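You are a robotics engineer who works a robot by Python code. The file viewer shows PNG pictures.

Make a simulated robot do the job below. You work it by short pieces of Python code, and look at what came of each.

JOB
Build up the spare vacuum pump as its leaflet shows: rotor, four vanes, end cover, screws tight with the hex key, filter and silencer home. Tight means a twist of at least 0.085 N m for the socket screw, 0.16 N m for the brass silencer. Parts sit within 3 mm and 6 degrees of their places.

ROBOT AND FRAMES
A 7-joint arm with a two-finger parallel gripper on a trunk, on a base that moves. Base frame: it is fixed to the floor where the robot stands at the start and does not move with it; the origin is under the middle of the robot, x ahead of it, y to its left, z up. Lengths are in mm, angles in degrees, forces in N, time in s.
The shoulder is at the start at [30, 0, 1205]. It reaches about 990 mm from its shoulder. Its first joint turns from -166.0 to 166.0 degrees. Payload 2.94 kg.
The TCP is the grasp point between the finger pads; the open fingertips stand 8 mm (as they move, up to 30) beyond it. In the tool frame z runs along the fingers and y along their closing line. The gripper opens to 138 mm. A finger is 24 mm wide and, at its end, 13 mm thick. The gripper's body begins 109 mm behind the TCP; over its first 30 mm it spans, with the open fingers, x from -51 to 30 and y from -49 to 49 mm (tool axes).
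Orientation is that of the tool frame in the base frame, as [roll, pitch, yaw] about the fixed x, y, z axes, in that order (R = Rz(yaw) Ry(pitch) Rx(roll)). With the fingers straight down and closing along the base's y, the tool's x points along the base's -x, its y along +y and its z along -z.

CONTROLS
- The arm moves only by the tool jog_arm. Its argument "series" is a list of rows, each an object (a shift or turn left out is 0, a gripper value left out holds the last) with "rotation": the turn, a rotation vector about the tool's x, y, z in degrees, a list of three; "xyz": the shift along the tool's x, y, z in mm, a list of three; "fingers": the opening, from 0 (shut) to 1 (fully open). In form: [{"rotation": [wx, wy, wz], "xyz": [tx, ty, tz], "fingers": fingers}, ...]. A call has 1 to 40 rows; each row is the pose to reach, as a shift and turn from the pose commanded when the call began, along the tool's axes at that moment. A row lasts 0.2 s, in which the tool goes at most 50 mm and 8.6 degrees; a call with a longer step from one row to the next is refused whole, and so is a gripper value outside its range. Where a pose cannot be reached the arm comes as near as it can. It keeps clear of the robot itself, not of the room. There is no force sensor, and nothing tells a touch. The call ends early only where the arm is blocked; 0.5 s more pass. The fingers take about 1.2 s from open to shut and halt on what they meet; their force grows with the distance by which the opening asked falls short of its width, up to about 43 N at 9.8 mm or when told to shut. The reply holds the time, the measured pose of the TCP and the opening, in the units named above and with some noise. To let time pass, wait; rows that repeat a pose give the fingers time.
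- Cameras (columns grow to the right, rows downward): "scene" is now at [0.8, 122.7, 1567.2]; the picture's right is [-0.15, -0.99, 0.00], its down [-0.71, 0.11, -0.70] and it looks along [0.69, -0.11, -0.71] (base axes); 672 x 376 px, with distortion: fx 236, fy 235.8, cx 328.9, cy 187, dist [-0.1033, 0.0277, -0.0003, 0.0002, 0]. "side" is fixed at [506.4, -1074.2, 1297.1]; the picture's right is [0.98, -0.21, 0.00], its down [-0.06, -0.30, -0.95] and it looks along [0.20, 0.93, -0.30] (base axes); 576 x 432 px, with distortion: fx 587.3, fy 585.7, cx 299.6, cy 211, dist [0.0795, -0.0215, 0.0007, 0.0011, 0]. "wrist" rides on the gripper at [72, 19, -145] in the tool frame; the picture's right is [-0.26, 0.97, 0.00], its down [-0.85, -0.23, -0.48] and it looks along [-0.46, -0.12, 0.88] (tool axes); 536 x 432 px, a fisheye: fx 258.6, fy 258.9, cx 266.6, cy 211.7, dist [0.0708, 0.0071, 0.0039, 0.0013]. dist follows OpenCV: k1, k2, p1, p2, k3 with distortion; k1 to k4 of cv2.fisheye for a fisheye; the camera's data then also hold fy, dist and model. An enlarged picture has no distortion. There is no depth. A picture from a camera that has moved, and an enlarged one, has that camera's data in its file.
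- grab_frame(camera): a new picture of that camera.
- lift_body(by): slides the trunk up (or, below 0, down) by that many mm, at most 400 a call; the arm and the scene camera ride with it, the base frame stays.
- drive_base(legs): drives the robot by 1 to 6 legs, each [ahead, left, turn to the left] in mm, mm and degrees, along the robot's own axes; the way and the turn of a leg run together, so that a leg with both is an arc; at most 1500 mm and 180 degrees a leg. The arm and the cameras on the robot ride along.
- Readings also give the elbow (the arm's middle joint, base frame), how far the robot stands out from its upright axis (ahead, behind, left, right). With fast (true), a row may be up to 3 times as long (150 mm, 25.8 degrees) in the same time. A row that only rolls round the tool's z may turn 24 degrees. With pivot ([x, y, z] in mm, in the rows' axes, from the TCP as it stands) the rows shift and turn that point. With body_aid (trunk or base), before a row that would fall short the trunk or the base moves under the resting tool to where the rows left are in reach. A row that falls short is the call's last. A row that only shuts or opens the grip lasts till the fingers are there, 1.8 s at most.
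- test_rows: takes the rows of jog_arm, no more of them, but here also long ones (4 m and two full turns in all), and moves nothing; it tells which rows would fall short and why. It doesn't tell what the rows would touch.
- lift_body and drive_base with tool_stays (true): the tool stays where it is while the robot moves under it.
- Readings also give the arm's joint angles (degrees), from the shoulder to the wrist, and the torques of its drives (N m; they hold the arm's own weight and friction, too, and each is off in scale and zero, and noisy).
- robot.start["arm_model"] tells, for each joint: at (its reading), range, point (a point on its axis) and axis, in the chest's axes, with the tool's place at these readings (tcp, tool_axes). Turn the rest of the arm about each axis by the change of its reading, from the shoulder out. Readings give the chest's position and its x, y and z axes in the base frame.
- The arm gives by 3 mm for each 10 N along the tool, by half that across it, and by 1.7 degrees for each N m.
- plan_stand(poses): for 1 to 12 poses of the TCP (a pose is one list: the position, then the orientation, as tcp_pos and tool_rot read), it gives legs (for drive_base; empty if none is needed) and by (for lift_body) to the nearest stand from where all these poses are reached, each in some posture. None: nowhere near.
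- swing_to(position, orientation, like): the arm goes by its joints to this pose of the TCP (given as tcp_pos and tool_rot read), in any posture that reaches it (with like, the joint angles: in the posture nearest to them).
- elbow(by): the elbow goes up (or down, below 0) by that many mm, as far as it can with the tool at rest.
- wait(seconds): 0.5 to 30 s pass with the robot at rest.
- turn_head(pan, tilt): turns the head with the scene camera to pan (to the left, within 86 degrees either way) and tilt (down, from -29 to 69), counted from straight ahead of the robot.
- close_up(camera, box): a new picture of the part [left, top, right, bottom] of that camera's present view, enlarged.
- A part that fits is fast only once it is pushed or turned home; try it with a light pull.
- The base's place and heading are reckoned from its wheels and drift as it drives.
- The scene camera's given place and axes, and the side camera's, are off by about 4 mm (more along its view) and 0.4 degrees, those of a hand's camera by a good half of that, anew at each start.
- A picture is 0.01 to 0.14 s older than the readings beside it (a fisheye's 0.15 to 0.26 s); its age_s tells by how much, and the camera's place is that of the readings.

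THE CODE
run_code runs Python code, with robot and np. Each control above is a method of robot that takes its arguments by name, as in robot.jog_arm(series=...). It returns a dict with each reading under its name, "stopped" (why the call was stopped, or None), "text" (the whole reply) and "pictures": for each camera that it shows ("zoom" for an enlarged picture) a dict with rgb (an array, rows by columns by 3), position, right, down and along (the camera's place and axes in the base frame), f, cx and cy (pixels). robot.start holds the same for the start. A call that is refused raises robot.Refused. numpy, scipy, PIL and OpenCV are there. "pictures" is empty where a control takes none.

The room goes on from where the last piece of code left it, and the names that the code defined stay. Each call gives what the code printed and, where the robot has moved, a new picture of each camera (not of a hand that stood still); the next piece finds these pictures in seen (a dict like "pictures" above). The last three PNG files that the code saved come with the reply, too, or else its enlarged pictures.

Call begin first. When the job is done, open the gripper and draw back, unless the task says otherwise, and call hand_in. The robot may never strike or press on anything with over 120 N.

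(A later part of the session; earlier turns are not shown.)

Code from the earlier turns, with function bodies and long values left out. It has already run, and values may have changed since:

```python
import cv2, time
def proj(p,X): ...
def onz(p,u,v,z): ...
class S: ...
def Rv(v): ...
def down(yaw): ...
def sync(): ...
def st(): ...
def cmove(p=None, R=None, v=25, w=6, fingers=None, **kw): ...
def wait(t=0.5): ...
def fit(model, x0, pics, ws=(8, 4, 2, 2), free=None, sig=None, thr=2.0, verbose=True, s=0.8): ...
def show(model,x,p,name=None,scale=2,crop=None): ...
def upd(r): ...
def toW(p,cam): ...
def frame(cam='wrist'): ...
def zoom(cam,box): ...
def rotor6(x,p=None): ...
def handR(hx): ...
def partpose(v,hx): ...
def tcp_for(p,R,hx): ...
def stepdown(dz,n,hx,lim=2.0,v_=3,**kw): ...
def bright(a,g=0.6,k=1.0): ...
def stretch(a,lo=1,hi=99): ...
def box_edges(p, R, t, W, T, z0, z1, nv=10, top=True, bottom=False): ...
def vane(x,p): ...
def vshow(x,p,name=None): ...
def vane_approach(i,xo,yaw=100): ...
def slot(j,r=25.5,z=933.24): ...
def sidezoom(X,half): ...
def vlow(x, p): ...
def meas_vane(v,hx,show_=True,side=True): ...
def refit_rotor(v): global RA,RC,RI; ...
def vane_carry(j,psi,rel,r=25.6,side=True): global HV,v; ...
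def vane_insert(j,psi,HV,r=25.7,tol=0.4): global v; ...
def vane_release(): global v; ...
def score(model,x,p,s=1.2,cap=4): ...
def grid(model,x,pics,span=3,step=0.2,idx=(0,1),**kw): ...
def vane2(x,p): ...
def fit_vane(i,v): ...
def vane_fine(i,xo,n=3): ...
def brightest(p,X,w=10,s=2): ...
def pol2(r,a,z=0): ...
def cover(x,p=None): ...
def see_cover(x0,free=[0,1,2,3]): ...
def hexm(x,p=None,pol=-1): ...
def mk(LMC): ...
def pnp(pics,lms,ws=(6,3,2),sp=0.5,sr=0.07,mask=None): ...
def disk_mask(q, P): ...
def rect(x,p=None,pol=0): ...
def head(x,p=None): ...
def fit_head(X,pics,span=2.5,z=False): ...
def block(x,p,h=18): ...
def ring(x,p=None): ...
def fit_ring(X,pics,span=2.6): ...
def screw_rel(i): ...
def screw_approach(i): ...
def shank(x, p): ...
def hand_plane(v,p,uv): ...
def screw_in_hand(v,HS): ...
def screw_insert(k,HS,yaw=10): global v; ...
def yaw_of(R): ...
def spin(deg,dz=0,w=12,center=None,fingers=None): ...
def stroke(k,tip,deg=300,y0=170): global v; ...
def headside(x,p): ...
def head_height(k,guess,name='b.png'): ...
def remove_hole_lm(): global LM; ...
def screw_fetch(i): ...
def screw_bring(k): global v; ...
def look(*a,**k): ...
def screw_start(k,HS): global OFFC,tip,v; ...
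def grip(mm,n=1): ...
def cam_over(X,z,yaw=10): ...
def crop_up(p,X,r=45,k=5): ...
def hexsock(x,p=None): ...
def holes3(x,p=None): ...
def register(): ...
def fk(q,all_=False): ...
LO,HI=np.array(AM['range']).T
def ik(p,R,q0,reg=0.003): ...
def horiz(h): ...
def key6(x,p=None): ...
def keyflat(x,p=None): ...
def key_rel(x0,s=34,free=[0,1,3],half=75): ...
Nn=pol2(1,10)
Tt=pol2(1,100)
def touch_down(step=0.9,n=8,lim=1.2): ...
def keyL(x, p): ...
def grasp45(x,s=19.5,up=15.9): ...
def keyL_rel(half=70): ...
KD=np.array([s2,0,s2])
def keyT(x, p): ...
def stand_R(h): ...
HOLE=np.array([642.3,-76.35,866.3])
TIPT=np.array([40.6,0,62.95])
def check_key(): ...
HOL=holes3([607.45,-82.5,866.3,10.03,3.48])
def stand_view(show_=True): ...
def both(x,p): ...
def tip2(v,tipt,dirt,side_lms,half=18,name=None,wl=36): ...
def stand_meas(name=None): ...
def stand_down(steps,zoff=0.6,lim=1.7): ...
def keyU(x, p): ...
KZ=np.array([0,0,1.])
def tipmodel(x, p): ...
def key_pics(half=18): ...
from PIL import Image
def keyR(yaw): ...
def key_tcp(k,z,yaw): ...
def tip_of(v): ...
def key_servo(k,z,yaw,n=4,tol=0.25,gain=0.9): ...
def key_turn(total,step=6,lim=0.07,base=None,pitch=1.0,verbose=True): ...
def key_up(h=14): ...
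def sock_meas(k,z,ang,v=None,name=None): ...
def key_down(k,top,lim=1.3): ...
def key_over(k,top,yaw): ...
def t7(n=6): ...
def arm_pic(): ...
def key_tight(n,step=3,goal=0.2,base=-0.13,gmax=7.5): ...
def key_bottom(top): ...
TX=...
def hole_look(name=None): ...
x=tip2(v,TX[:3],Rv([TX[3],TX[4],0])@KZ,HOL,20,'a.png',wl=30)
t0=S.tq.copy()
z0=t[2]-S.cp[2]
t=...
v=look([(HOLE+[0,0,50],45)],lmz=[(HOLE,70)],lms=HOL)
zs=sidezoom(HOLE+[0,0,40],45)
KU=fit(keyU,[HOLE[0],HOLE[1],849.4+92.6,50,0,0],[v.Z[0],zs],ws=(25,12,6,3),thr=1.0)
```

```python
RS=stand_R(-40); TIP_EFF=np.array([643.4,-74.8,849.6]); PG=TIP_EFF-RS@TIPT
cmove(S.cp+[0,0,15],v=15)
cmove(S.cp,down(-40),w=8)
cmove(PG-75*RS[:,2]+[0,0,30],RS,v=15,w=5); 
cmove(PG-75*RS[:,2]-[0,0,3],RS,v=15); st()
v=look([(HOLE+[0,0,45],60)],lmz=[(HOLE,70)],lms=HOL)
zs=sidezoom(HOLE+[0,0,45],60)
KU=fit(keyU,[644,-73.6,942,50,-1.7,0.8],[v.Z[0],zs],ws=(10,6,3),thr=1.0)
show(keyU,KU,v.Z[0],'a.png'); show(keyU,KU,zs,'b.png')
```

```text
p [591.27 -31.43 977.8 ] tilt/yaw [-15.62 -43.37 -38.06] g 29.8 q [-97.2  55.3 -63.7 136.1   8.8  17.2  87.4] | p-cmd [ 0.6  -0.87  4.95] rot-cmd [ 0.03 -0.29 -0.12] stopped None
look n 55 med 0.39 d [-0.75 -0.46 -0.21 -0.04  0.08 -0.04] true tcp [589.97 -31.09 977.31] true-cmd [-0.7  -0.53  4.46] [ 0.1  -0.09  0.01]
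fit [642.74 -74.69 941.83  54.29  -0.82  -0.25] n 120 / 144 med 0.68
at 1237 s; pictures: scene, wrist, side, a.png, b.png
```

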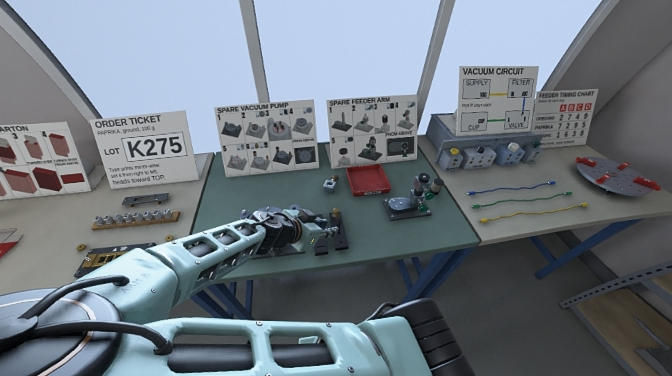

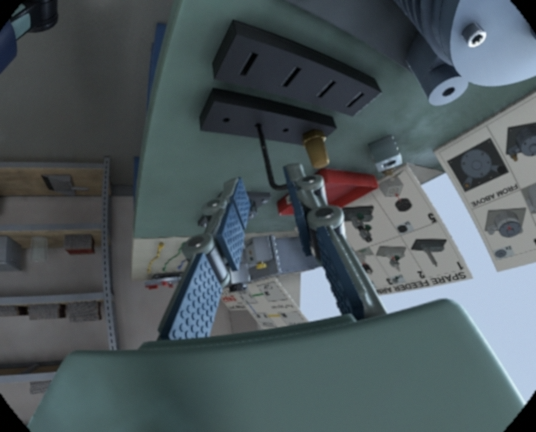

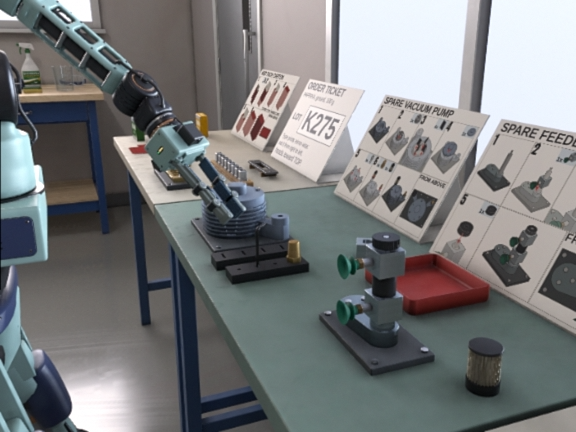

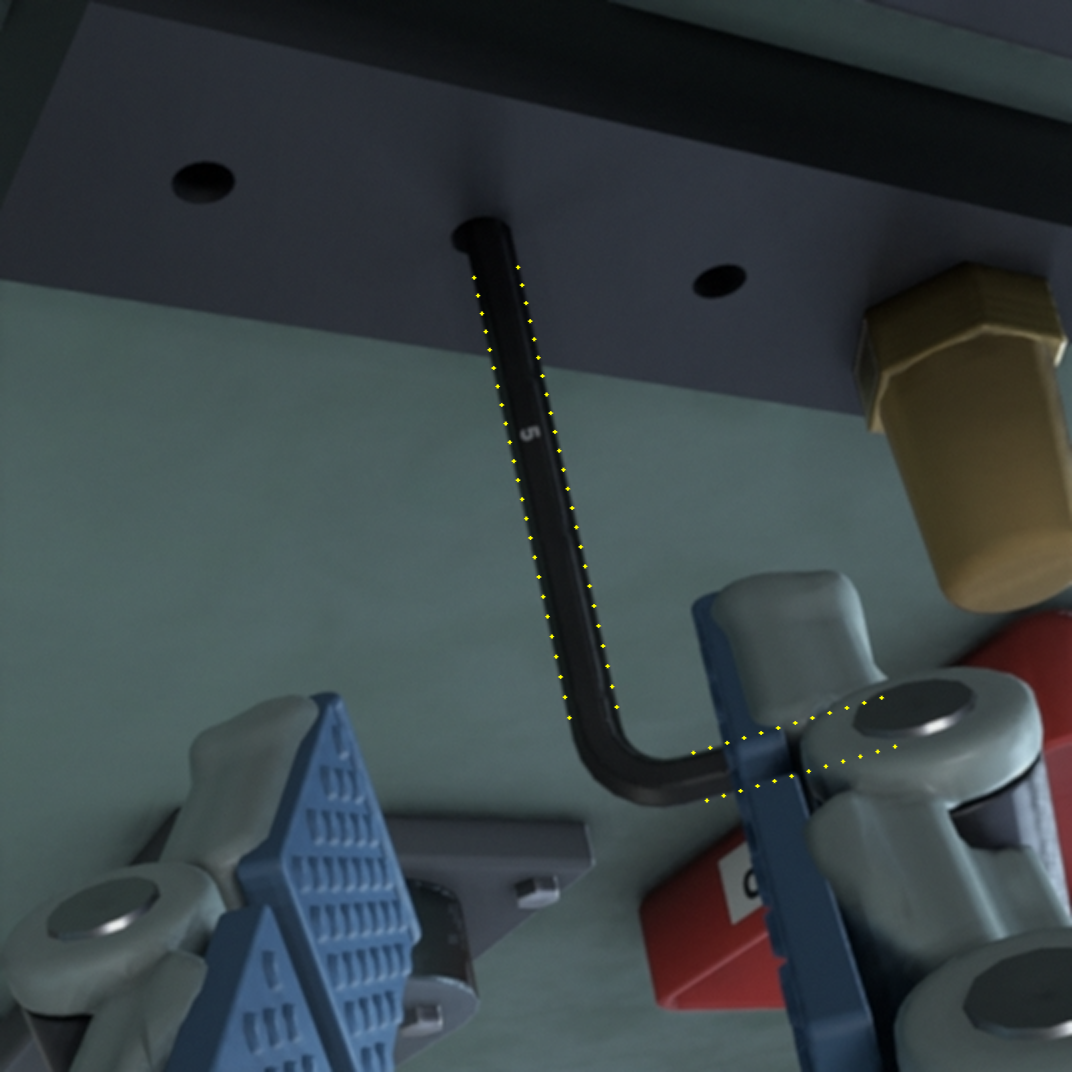

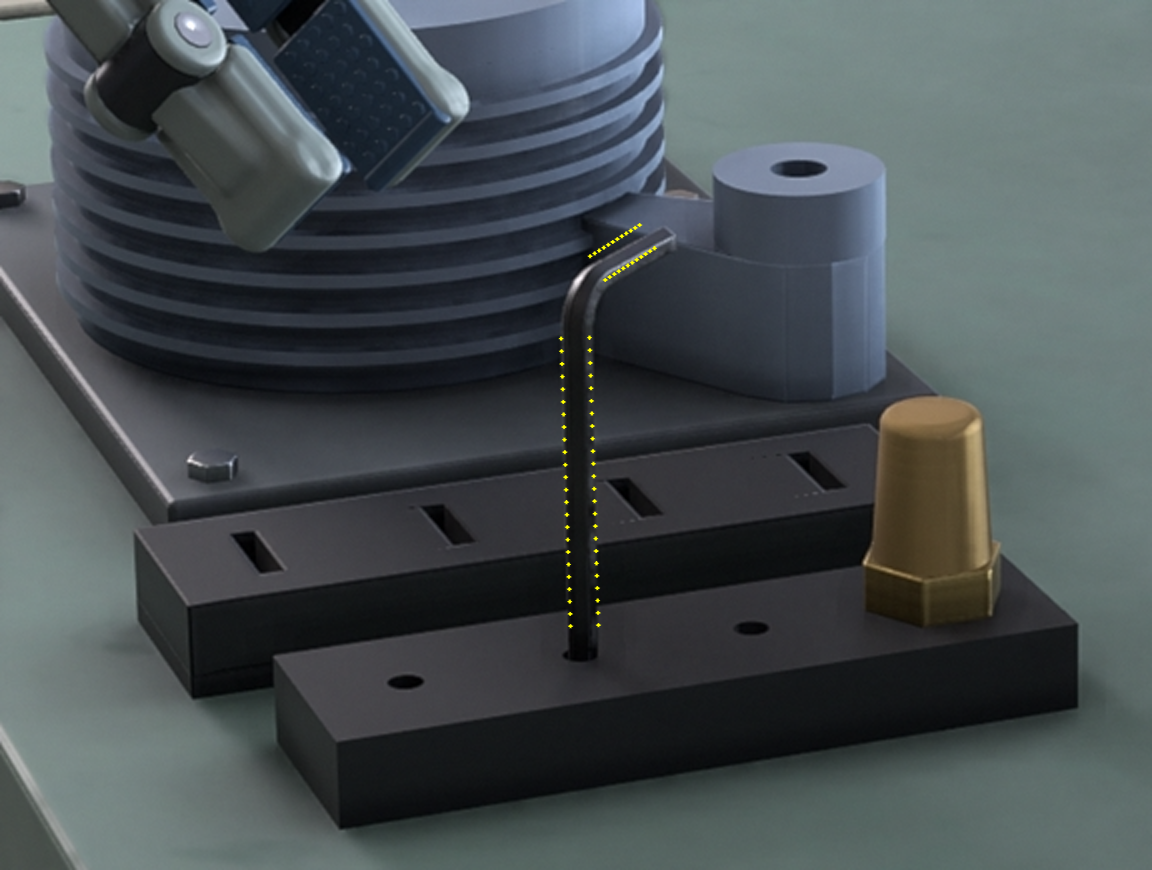

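```python
print(S.r['elbow']); upd(robot.elbow(by=120)); st(); print(S.r['elbow'])
TIP_EFF=np.array([642.9,-75.1,849.6]); PG=TIP_EFF-RS@TIPT
v=look(lmz=[(HOLE,70)],lms=HOL)
cmove(S.cp+(PG-35*RS[:,2]-v.p),v=10)
v=look(lmz=[(HOLE,70)],lms=HOL)
cmove(S.cp+(PG-v.p),v=6)
v=look([(HOLE+[0,0,45],60)],lmz=[(HOLE,70)],lms=HOL); print('err',PG-v.p)
zs=sidezoom(HOLE+[0,0,45],45)
Image.fromarray(stretch(v.Z[0]['rgb'])).save('a.png'); Image.fromarray(zs['rgb']).save('b.png')
```

```text
[175.7, 135.9, 1395.8]
p [589.68 -29.22 976.9 ] tilt/yaw [-15.68 -43.01 -37.78] g 30.3 q [-63.1  32.1 -23.7 135.9 -65.9  36.1 154.2] | p-cmd [-0.99  1.33  4.05] rot-cmd [0.01 0.12 0.1 ] stopped None
[313.3, 42.9, 1493.2]
look n 55 med 0.44 d [-0.22  0.16  0.03 -0.01  0.02  0.03] true tcp [589.96 -31.09 977.34] true-cmd [-0.71 -0.54  4.49] [0.05 0.23 0.13]
look n 55 med 0.23 d [-1.62 -1.09 -0.49 -0.04  0.15 -0.08] true tcp [611.73 -50.1  947.33] true-cmd [-0.81 -1.61  4.26] [-0.01  0.27  0.1 ]
look n 53 med 0.31 d [ 0.1  -0.62  0.02 -0.03 -0.   -0.02] true tcp [630.46 -64.07 923.74] true-cmd [-1.15 -0.74  5.17] [0.04 0.25 0.15]
err [ 0.34 -0.87 -0.92]
at 1243 s; pictures: scene, wrist, side, a.png, b.png
```

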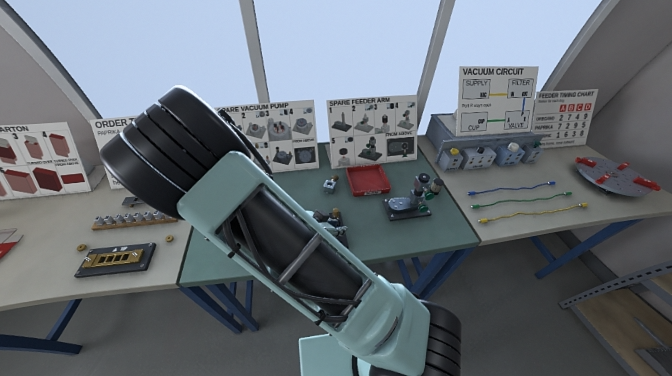

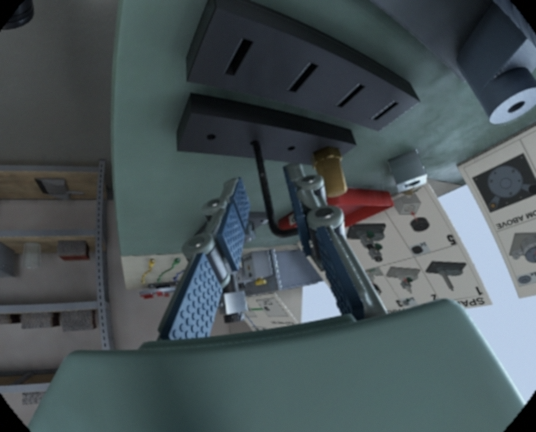

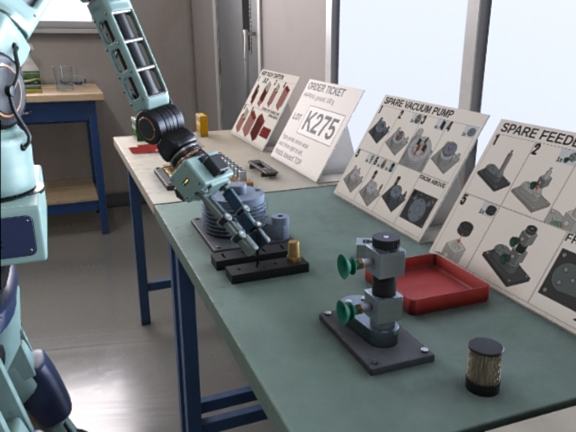

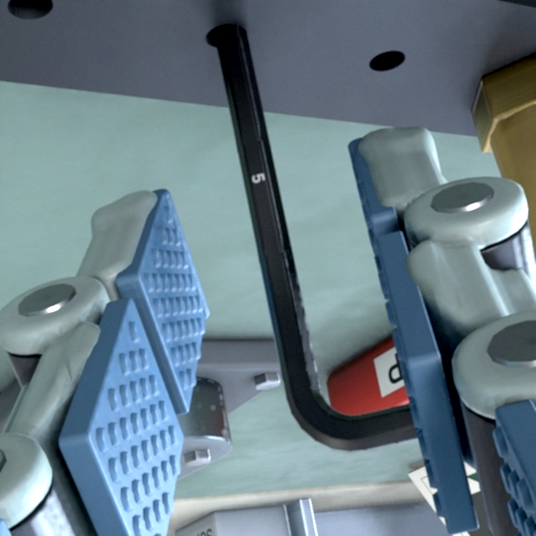

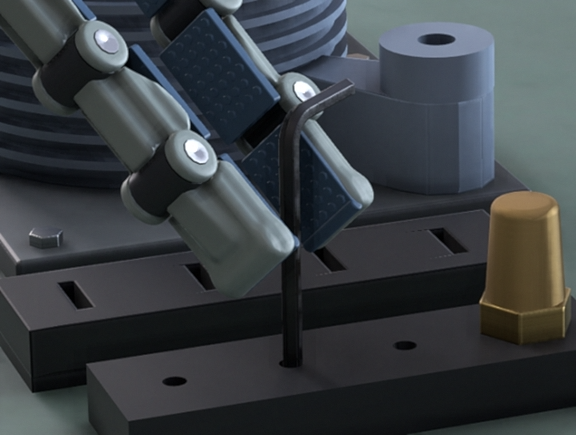

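```python
cmove(S.cp+0.8*(PG-v.p),v=2)
grip(14); grip(9); grip(0); wait(0.5); print('g',S.g)
check_key()
cmove(S.cp+[0,0,24],v=4); check_key()
cmove(S.cp+[0,0,36],v=10); check_key(); st()
zs=sidezoom(S.p+[10,-10,-25],50); Image.fromarray(zs['rgb']).save('b.png'); Image.fromarray(stretch(zoom('wrist',[200,120,340,260])['rgb'])).save('a.png')
```

```text
g 5.9
g 5.9 tip in tool [40.55  0.07 62.95 -0.64] q [-60.1  45.  -29.9 133.6 -81.1  24.5 168.2]
g 5.9 tip in tool [40.88 -0.16 62.95  0.12] q [-59.7  40.2 -29.9 134.6 -77.8  26.8 162.4]
g 5.9 tip in tool [40.85 -0.03 62.95 -0.33] q [-59.   32.7 -29.5 135.4 -72.5  30.9 152.8]
p [631.4  -63.62 982.5 ] tilt/yaw [-15.57 -43.26 -37.68] g 5.9 q [-59.   32.7 -29.5 135.4 -72.5  30.9 152.8] | p-cmd [-0.47  0.41  4.67] rot-cmd [-0.01 -0.12  0.24] stopped None
at 1249 s; pictures: scene, wrist, side, b.png, a.png
```

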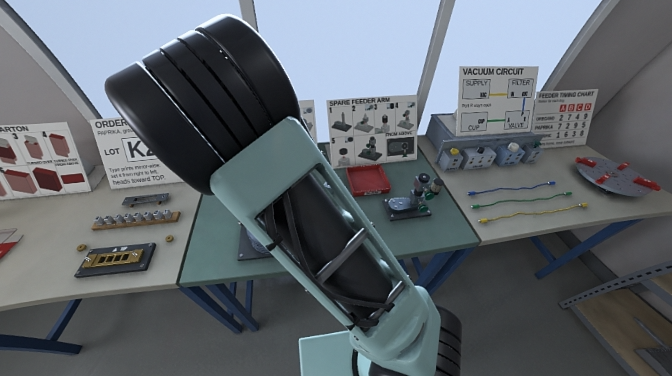

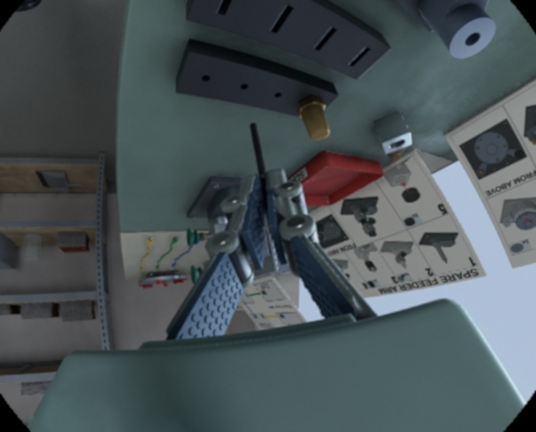

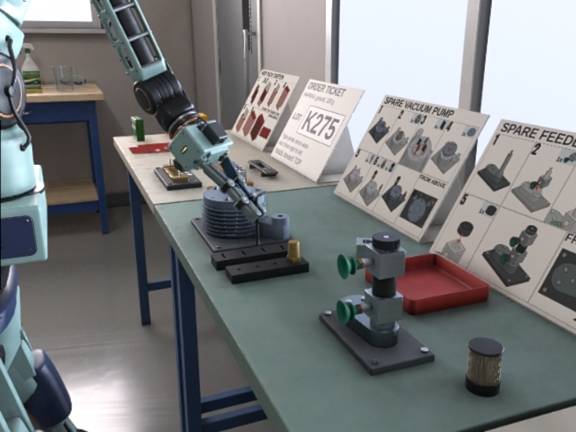

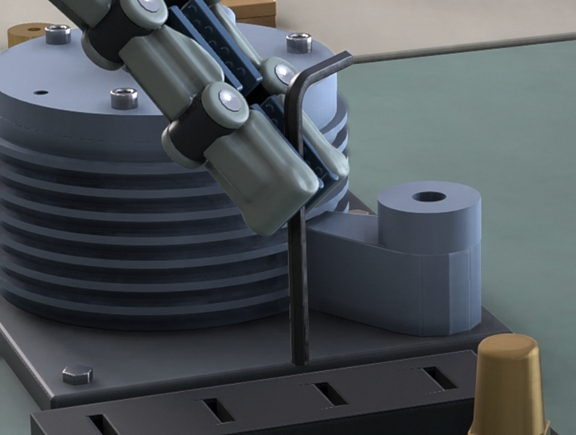

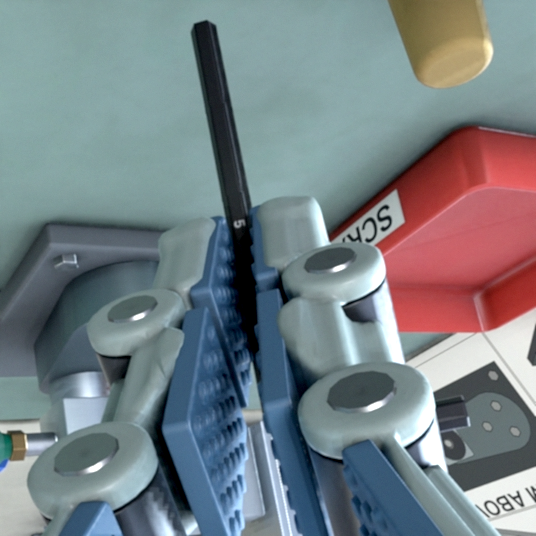

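```python
cmove(S.cp+[0,-5,0],down(-40),v=10,w=3); check_key(); st()
from scipy.spatial.transform import Rotation as Rot
def lay_R(az,slope=0):
    zt=pol2(np.cos(np.radians(45+slope)),az,-np.sin(np.radians(45+slope))); xt=pol2(np.sin(np.radians(45+slope)),az,np.cos(np.radians(45+slope)))
    return np.stack([xt,np.cross(zt,xt),zt],1)
KTIP=np.array([677.4,-527.9,851.9])+pol2(92.6,115.4,0)
RL=lay_R(115.4); PL=KTIP+[0,0,10]-RL@TIPT
def rob_pose(p,R): return list(S.WR.T@(np.array(p)-S.Wt))+list(Rot.from_matrix(S.WR.T@R).as_euler('xyz',degrees=True))
print(PL)
print(robot.plan_stand(poses=[rob_pose(PL,RL),rob_pose([875,-478,900],down(10)),rob_pose([875,-478,1080],down(10))])['text'])
f=frame('scene')
for uv in [(480,243),(672,202),(178,287),(340,266)]:
    X=onz(f,uv,849.4); print(uv,X,'n,t',X@Nn,X@Tt)
print(S.r['text'][-500:])
```

```text
g 5.9 tip in tool [40.8  -0.09 62.95 -0.42] q [  5.2  23.8   9.7 121.6  -6.6  35.   59.1]
p [631.49 -68.62 982.9 ] tilt/yaw [  0.1   -0.03 -39.73] g 5.9 q [  5.2  23.8   9.7 121.6  -6.6  35.   59.1] | p-cmd [-0.39  0.41  5.07] rot-cmd [ 0.08 -0.06  0.27] stopped None
[ 669.09 -510.39  877.7 ]
legs: [[150.0, -150.0, 0.0]]
by: 0.0
Traceback (most recent call last):
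  File "code130", line 13, in <module>
    X=onz(f,uv,849.4); print(uv,X,'n,t',X@Nn,X@Tt)
TypeError: onz() missing 1 required positional argument: 'z'
at 1253 s; pictures: scene, wrist, side, 3486_zoom.png
```

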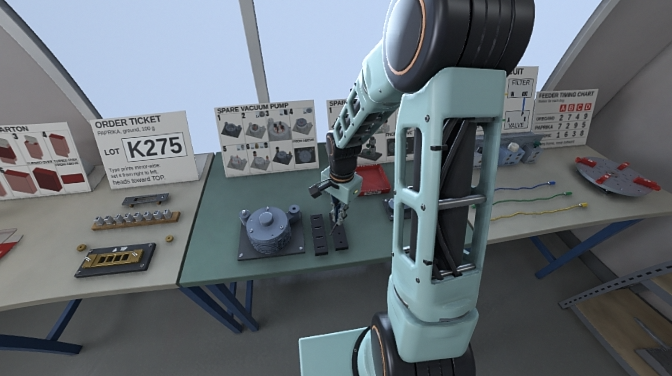

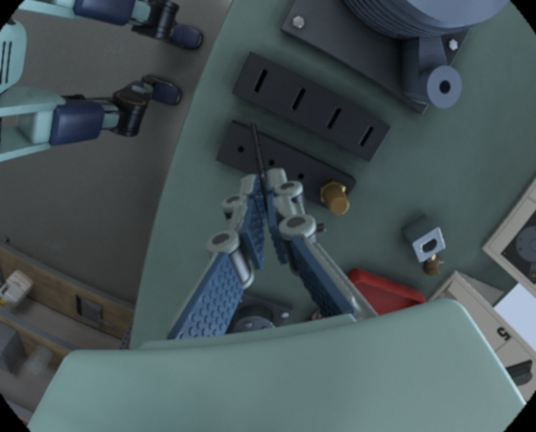

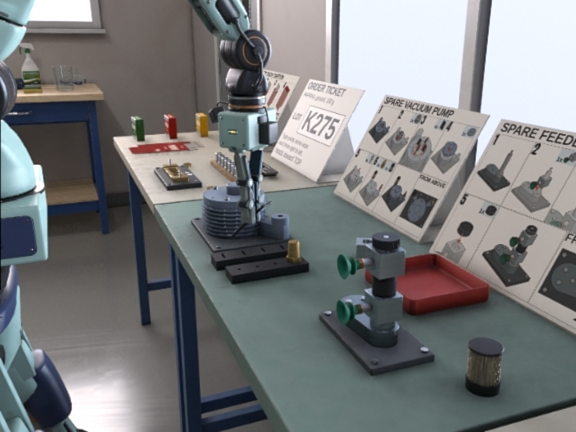

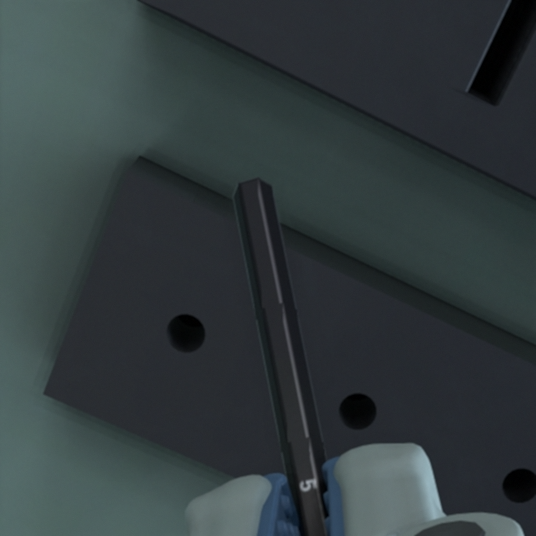

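```python
f=frame('scene')
for uv in [(480,243),(672,202),(178,287),(340,266)]:
    X=onz(f,*uv,849.4); print(uv,X,'n,t',X@Nn,X@Tt)
for uv in [(535,278),(560,300),(600,375),(440,300),(405,290)]:
    X=onz(f,*uv,0); print('floor',uv,X,'n,t',X@Nn,X@Tt)
print(S.r['text'][-500:])
for s in (250,350,450):
    sh=s*Tt
    print(s,robot.plan_stand(poses=[rob_pose(PL+sh,RL),rob_pose(np.array([875,-478,900])+sh,down(10)),rob_pose(np.array([875,-478,1080])+sh,down(10))])['text'].replace('\n',' '))
```

```text
(480, 243) [ 625.92 -578.4   849.4 ] n,t 515.9681786577174 -678.3021981338428
(672, 202) [  840.59 -1523.36   849.4 ] n,t 563.2949260335139 -1646.18034785229
(178, 287) [440.92 432.74 849.4 ] n,t 509.36721982871904 349.60216604275564
(340, 266) [535.79 -74.26 849.4 ] n,t 514.7511655839818 -166.16818905819545
floor (535, 278) [  852.4  -1504.81    -0.  ] n,t 578.1394979796322 -1629.970184376928
floor (560, 300) [  698.94 -1592.59    -0.  ] n,t 411.7753303266752 -1689.7620584937695
floor (600, 375) [  317.22 -1533.37     0.  ] n,t 46.137896140985156 -1565.1604936070503
floor (440, 300) [ 712.13 -758.51    0.  ] n,t 569.5927542775387 -870.6464103848883
floor (405, 290) [ 779.65 -537.89    0.  ] n,t 674.3995376465245 -665.1073674147218
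th: 5.9
joint angles: [5.2, 23.8, 9.7, 121.6, -6.6, 35.0, 59.1]
joint torques: [0.12, -18.88, 0.46, -7.5, 0.13, -0.03, -0.16]
elbow: [414.6, -141.5, 1521.1]
joints allow a turn about the tool's z of: [170.0, -280.0]
trunk travel left (down, up): [-425.0, 29.0]
robot x, y, heading: [208.6, -163.6, 10.4]
stands out: [489.0, 283.0, 283.0, 283.0]
chest position: [208.6, -167.6, 1205.2]
chest axes: [[0.9838, 0.1792, 0.0], [-0.1792, 0.9838, 0.0002], [0.0001, -0.0002, 1.0]]
head pan, tilt: [-8.7, 45.5]
250 legs: [[75.0, 0.0, 0.0]] by: 0.0
350 legs: [[75.0, 0.0, 0.0]] by: 0.0
450 legs: [[75.0, 0.0, 0.0]] by: 0.0
at 1253 s; pictures: scene, wrist, side
```

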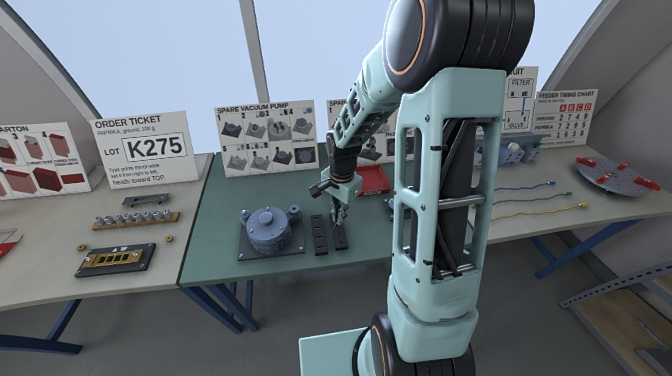

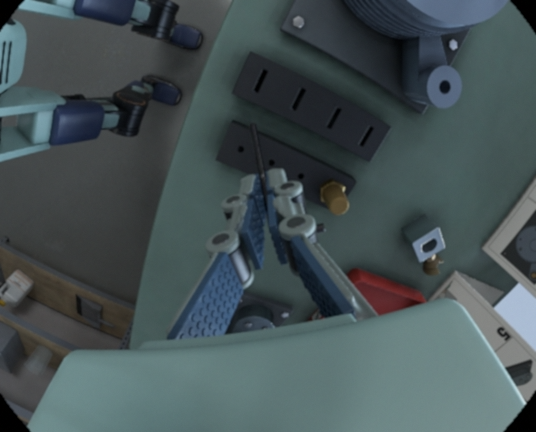

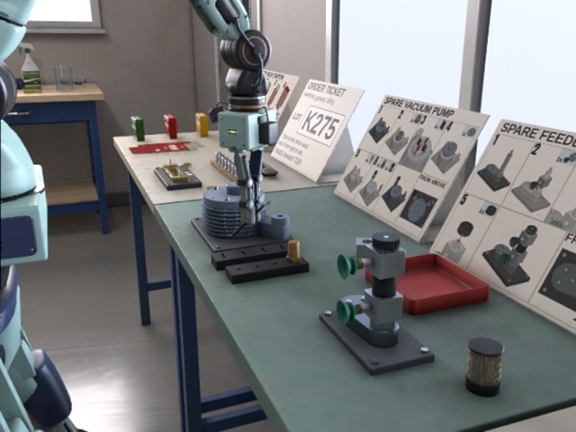

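```python
for s in (250,350,450):
  for a in (0,20):
    sh=s*Tt-a*Nn
    for nm,p,R in [('lay',PL,RL),('filter',np.array([875,-478,900.]),down(10)),('filter up',np.array([875,-478,1000.]),down(10)),('filter up2',np.array([875,-478,1080.]),down(10))]:
        q,e=ik(p+sh,R,S.q.copy())
        print(s,a,nm,'ik err %.2f'%e,np.round(q),robot.plan_stand(poses=[rob_pose(p+sh,R)])['text'].replace('\n',' '))
print(LO,HI)
```

```text
250 0 lay ik err 0.00 [51. 62. 15. 87. 12. 70. 27.] legs: [] by: 0.0
250 0 filter ik err 0.00 [ 27.  57.  17.  77. -19.  49.  -5.] legs: [[75.0, 0.0, 0.0]] by: 0.0
250 0 filter up ik err 0.00 [ 28.  47.  18.  76. -15.  59.  -7.] legs: [[75.0, 0.0, 0.0]] by: 0.0
250 0 filter up2 ik err 0.00 [ 27.  42.  17.  72. -12.  68.  -9.] legs: [[75.0, 0.0, 0.0]] by: 0.0
250 20 lay ik err 0.00 [52. 61. 14. 91. 12. 68. 26.] legs: [] by: 0.0
250 20 filter ik err 0.00 [ 29.  54.  18.  83. -20.  46.  -4.] legs: [] by: 0.0
250 20 filter up ik err 0.00 [ 29.  44.  18.  82. -15.  56.  -7.] legs: [[0.0, -75.0, 0.0]] by: 0.0
250 20 filter up2 ik err 0.00 [ 29.  39.  18.  78. -12.  66.  -9.] legs: [[75.0, 0.0, 0.0]] by: 0.0
350 0 lay ik err 0.00 [ 47.  58.  19. 101.  16.  58.  31.] legs: [] by: 0.0
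350 0 filter ik err 0.00 [ 19.  54.  18.  83. -20.  46.   6.] legs: [] by: 0.0
350 0 filter up ik err 0.00 [ 19.  44.  19.  82. -16.  56.   3.] legs: [] by: 0.0
350 0 filter up2 ik err 0.00 [ 19.  38.  18.  78. -12.  65.   1.] legs: [[75.0, 0.0, 0.0]] by: 0.0
350 20 lay ik err 0.00 [ 48.  57.  19. 105.  15.  56.  30.] legs: [] by: 0.0
350 20 filter ik err 0.00 [ 20.  52.  18.  88. -21.  44.   7.] legs: [] by: 0.0
350 20 filter up ik err 0.00 [ 20.  42.  19.  87. -16.  54.   4.] legs: [] by: 0.0
350 20 filter up2 ik err 0.00 [ 20.  35.  19.  83. -12.  63.   1.] legs: [] by: 0.0
450 0 lay ik err 0.00 [ 42.  57.  26. 110.  19.  46.  37.] legs: [] by: 0.0
450 0 filter ik err 0.00 [  9.  53.  17.  84. -20.  46.  16.] legs: [] by: 0.0
450 0 filter up ik err 0.00 [ 10.  44.  19.  83. -16.  56.  14.] legs: [] by: 0.0
450 0 filter up2 ik err 0.00 [ 10.  38.  19.  79. -13.  65.  12.] legs: [[75.0, 0.0, 0.0]] by: 0.0
450 20 lay ik err 0.00 [ 44.  56.  26. 114.  18.  44.  35.] legs: [] by: 0.0
450 20 filter ik err 0.00 [  9.  51.  18.  89. -20.  43.  17.] legs: [] by: 0.0
450 20 filter up ik err 0.00 [ 10.  41.  19.  88. -16.  53.  14.] legs: [] by: 0.0
450 20 filter up2 ik err 0.00 [ 11.  35.  20.  84. -13.  63.  12.] legs: [] by: 0.0
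[-164.  -84. -147.    2. -164. -115. -172.] [164. 118. 147. 147. 164. 115. 172.]
at 1253 s; pictures: scene, wrist, side
```

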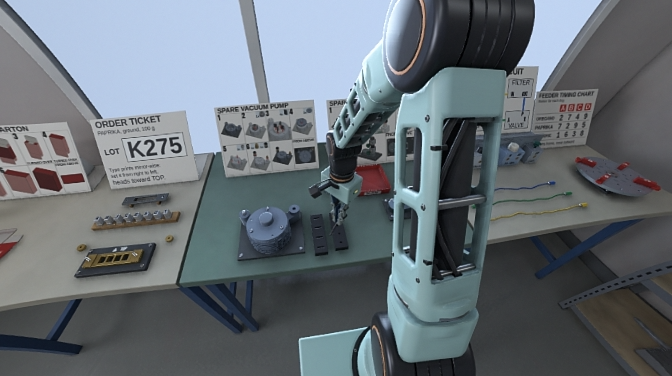

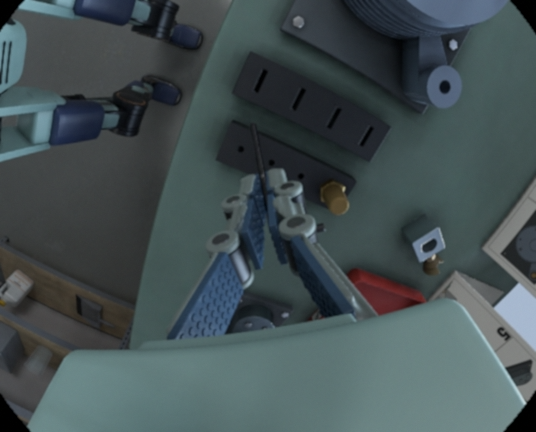

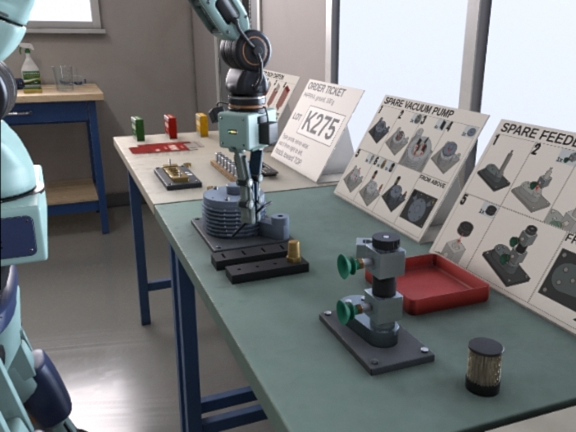

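```python
cmove([S.cp[0]-10,S.cp[1],1115],down(-64.6),v=15,w=4); check_key(); st()
upd(robot.drive_base(legs=[[12,-400,0]])); print(S.r['stopped']); sync(); check_key(); st(); print(S.r['robot x, y, heading'] if 'robot x, y, heading' in S.r else S.r['text'][-400:])
```

```text
g 5.9 tip in tool [40.54 -0.08 62.95 -0.4 ] q [  2.6   7.8   6.5 115.7  -1.   56.5  79. ]
p [ 621.78  -71.1  1121.2 ] tilt/yaw [  0.02   0.23 -64.43] g 5.9 q [  2.6   7.8   6.5 115.7  -1.   56.5  79. ] | p-cmd [-0.09 -2.06  6.2 ] rot-cmd [0.14 0.18 0.17] stopped None
None
g 5.9 tip in tool [40.9  -0.04 62.95 -0.09] q [  2.7   7.8   6.5 115.7  -1.   56.5  79. ]
p [ 700.21 -454.28 1120.2 ] tilt/yaw [ -0.     0.   -65.13] g 5.9 q [  2.7   7.8   6.5 115.7  -1.   56.5  79. ] | p-cmd [0. 0. 0.] rot-cmd [0. 0. 0.] stopped None
[289.7, -544.8, 9.8]
at 1259 s; pictures: scene, wrist, side, 3521_zoom.png, 3523_zoom.png
```

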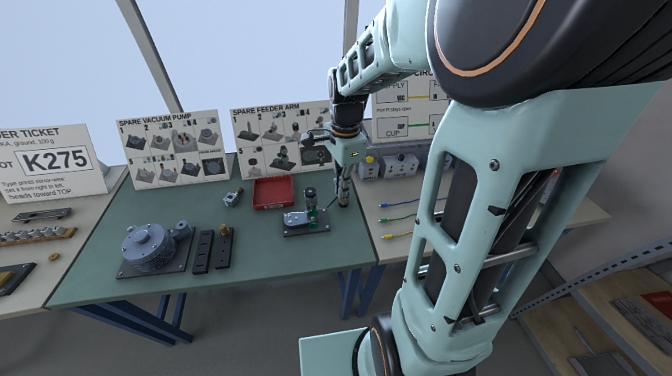

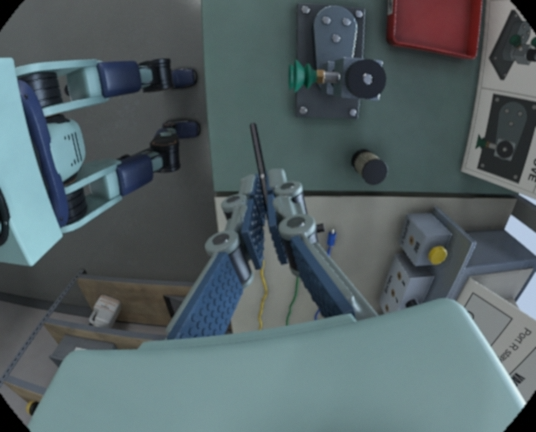

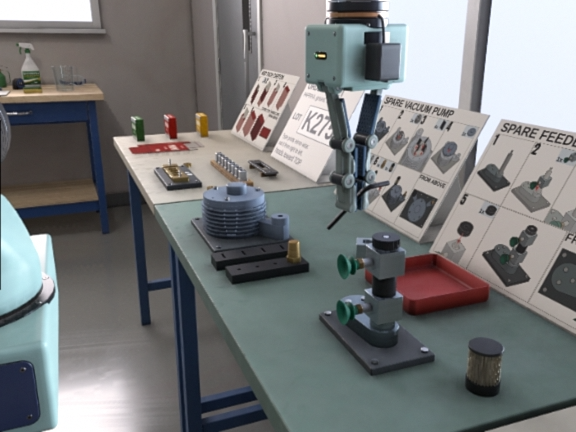

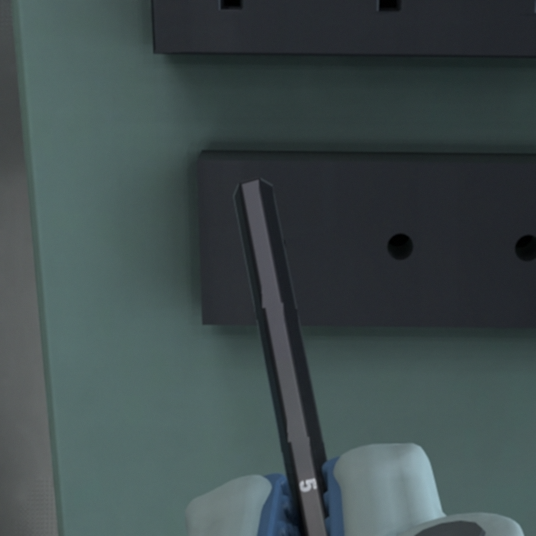

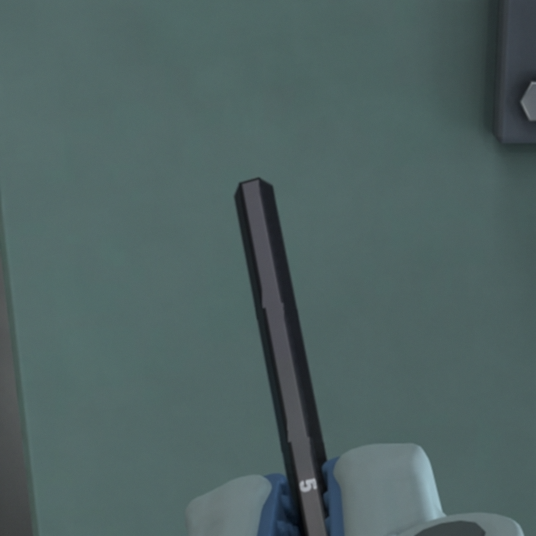

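```python
t=S.p+S.R@TIPT
zs=sidezoom(t+[0,0,20],40); draw_=cv2.resize(zs['rgb'],None,fx=2,fy=2)
pts=np.array([t-(S.R@KD)*s for s in np.linspace(0,92,12)])
for u,w in proj(zs,pts): cv2.circle(draw_,(int(2*u),int(2*w)),3,(255,255,0),-1)
Image.fromarray(draw_).save('a.png')
f=frame(); im=cv2.resize(f['rgb'],None,fx=2,fy=2)
kp=[np.array([677.4,-527.9,851.9])+pol2(s,115.4,0) for s in np.linspace(0,92,12)]+[np.array([677.4,-527.9,851.9])+pol2(s,25.4,0) for s in np.linspace(0,33,5)]
edge=[518*Nn+s*Tt+[0,0,849.4] for s in np.linspace(-700,-300,15)]
for u,w in proj(f,np.array(kp+edge)): cv2.circle(im,(int(2*u),int(2*w)),3,(255,255,0),-1)
Image.fromarray(im).save('b.png')
s0=robot.start['pictures']['side']['rgb']; Image.fromarray(cv2.resize(s0,None,fx=2,fy=2,interpolation=cv2.INTER_CUBIC)).save('c.png')
```

```text
at 1259 s; pictures: a.png, b.png, c.png
```

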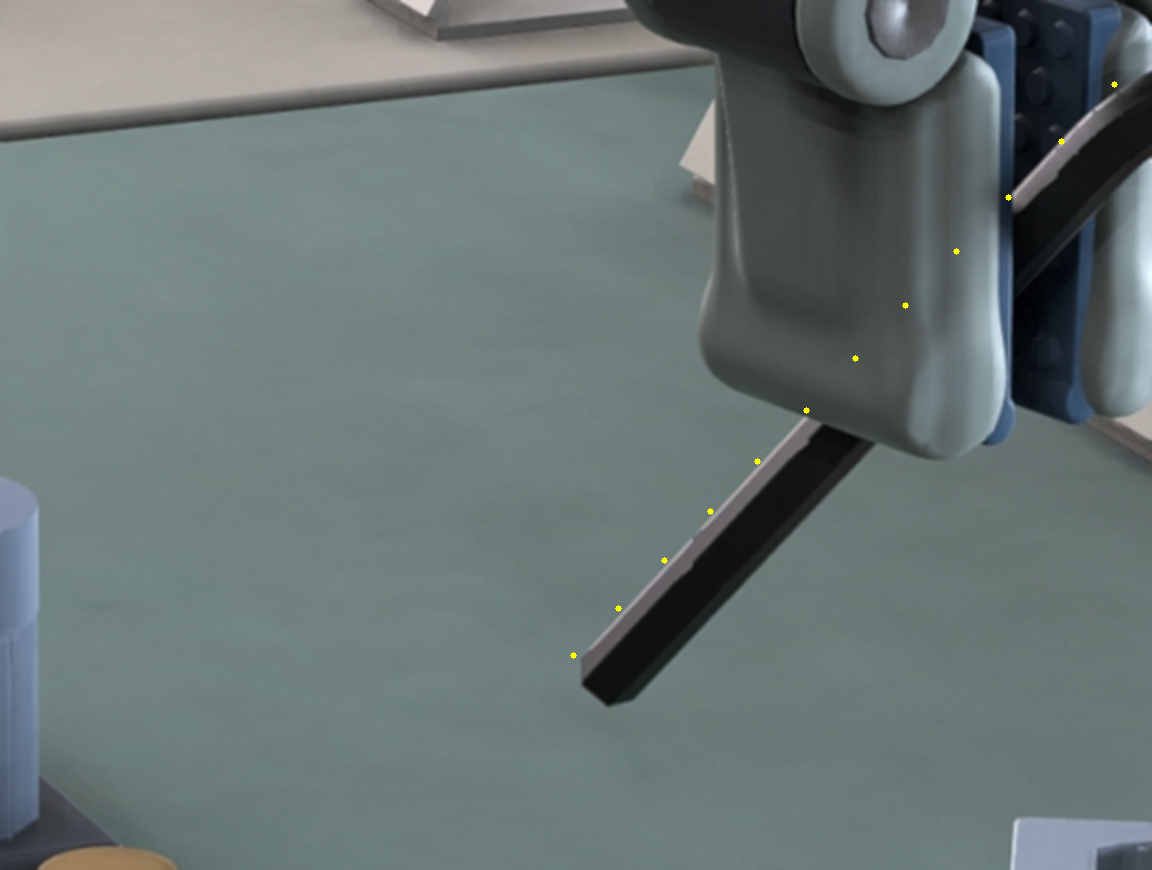

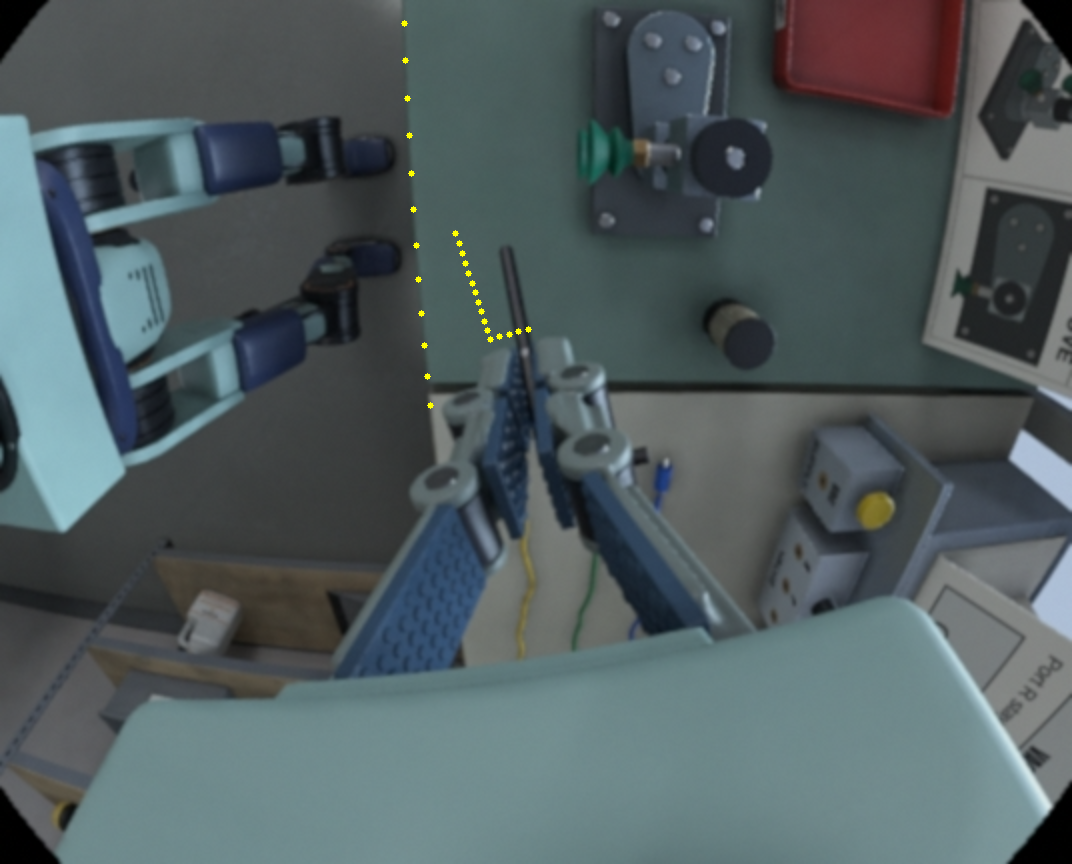

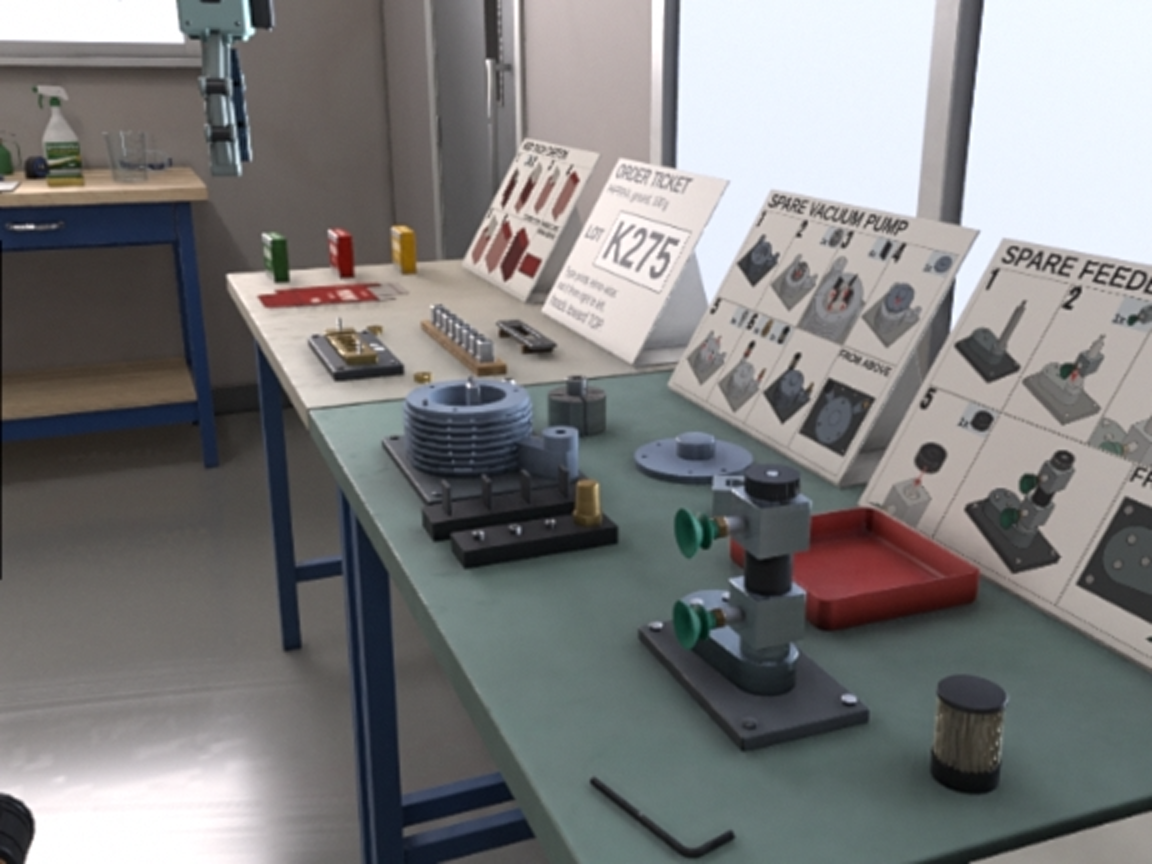

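```python
cmove([PL[0],PL[1],1000],down(-64.6),v=15); cmove([PL[0],PL[1],945],v=12); check_key()
cmove(PL+[0,0,55],lay_R(115.4,22),v=10,w=3); check_key()
cmove(PL+[0,0,35],RL,v=10,w=3); check_key(); st(); print(S.r['elbow'])
t=S.p+S.R@TIPT
zs=sidezoom(S.p+[0,20,-30],70); Image.fromarray(cv2.resize(zs['rgb'],None,fx=2,fy=2)).save('a.png')
```

```text
g 5.9 tip in tool [40.89 -0.03 62.95 -0.11] q [  6.3  23.8   2.3 131.5  -2.1  24.7  71.7]
g 5.9 tip in tool [40.9  -0.1  62.95  0.01] q [ 33.4  34.6  17.3 122.   15.   38.7  43.1]
g 5.9 tip in tool [40.5  -0.14 62.95  0.08] q [ 45.   51.5  21.4 108.7  18.2  55.7  32.6]
p [ 670.58 -510.71  912.5 ] tilt/yaw [ 25.23  39.94 -60.9 ] g 5.9 q [ 45.   51.5  21.4 108.7  18.2  55.7  32.6] | p-cmd [ 1.49 -0.31 -0.2 ] rot-cmd [-0.06 -0.11  0.2 ] stopped None
[570.0, -701.8, 1402.9]
at 1267 s; pictures: scene, wrist, side, a.png
```

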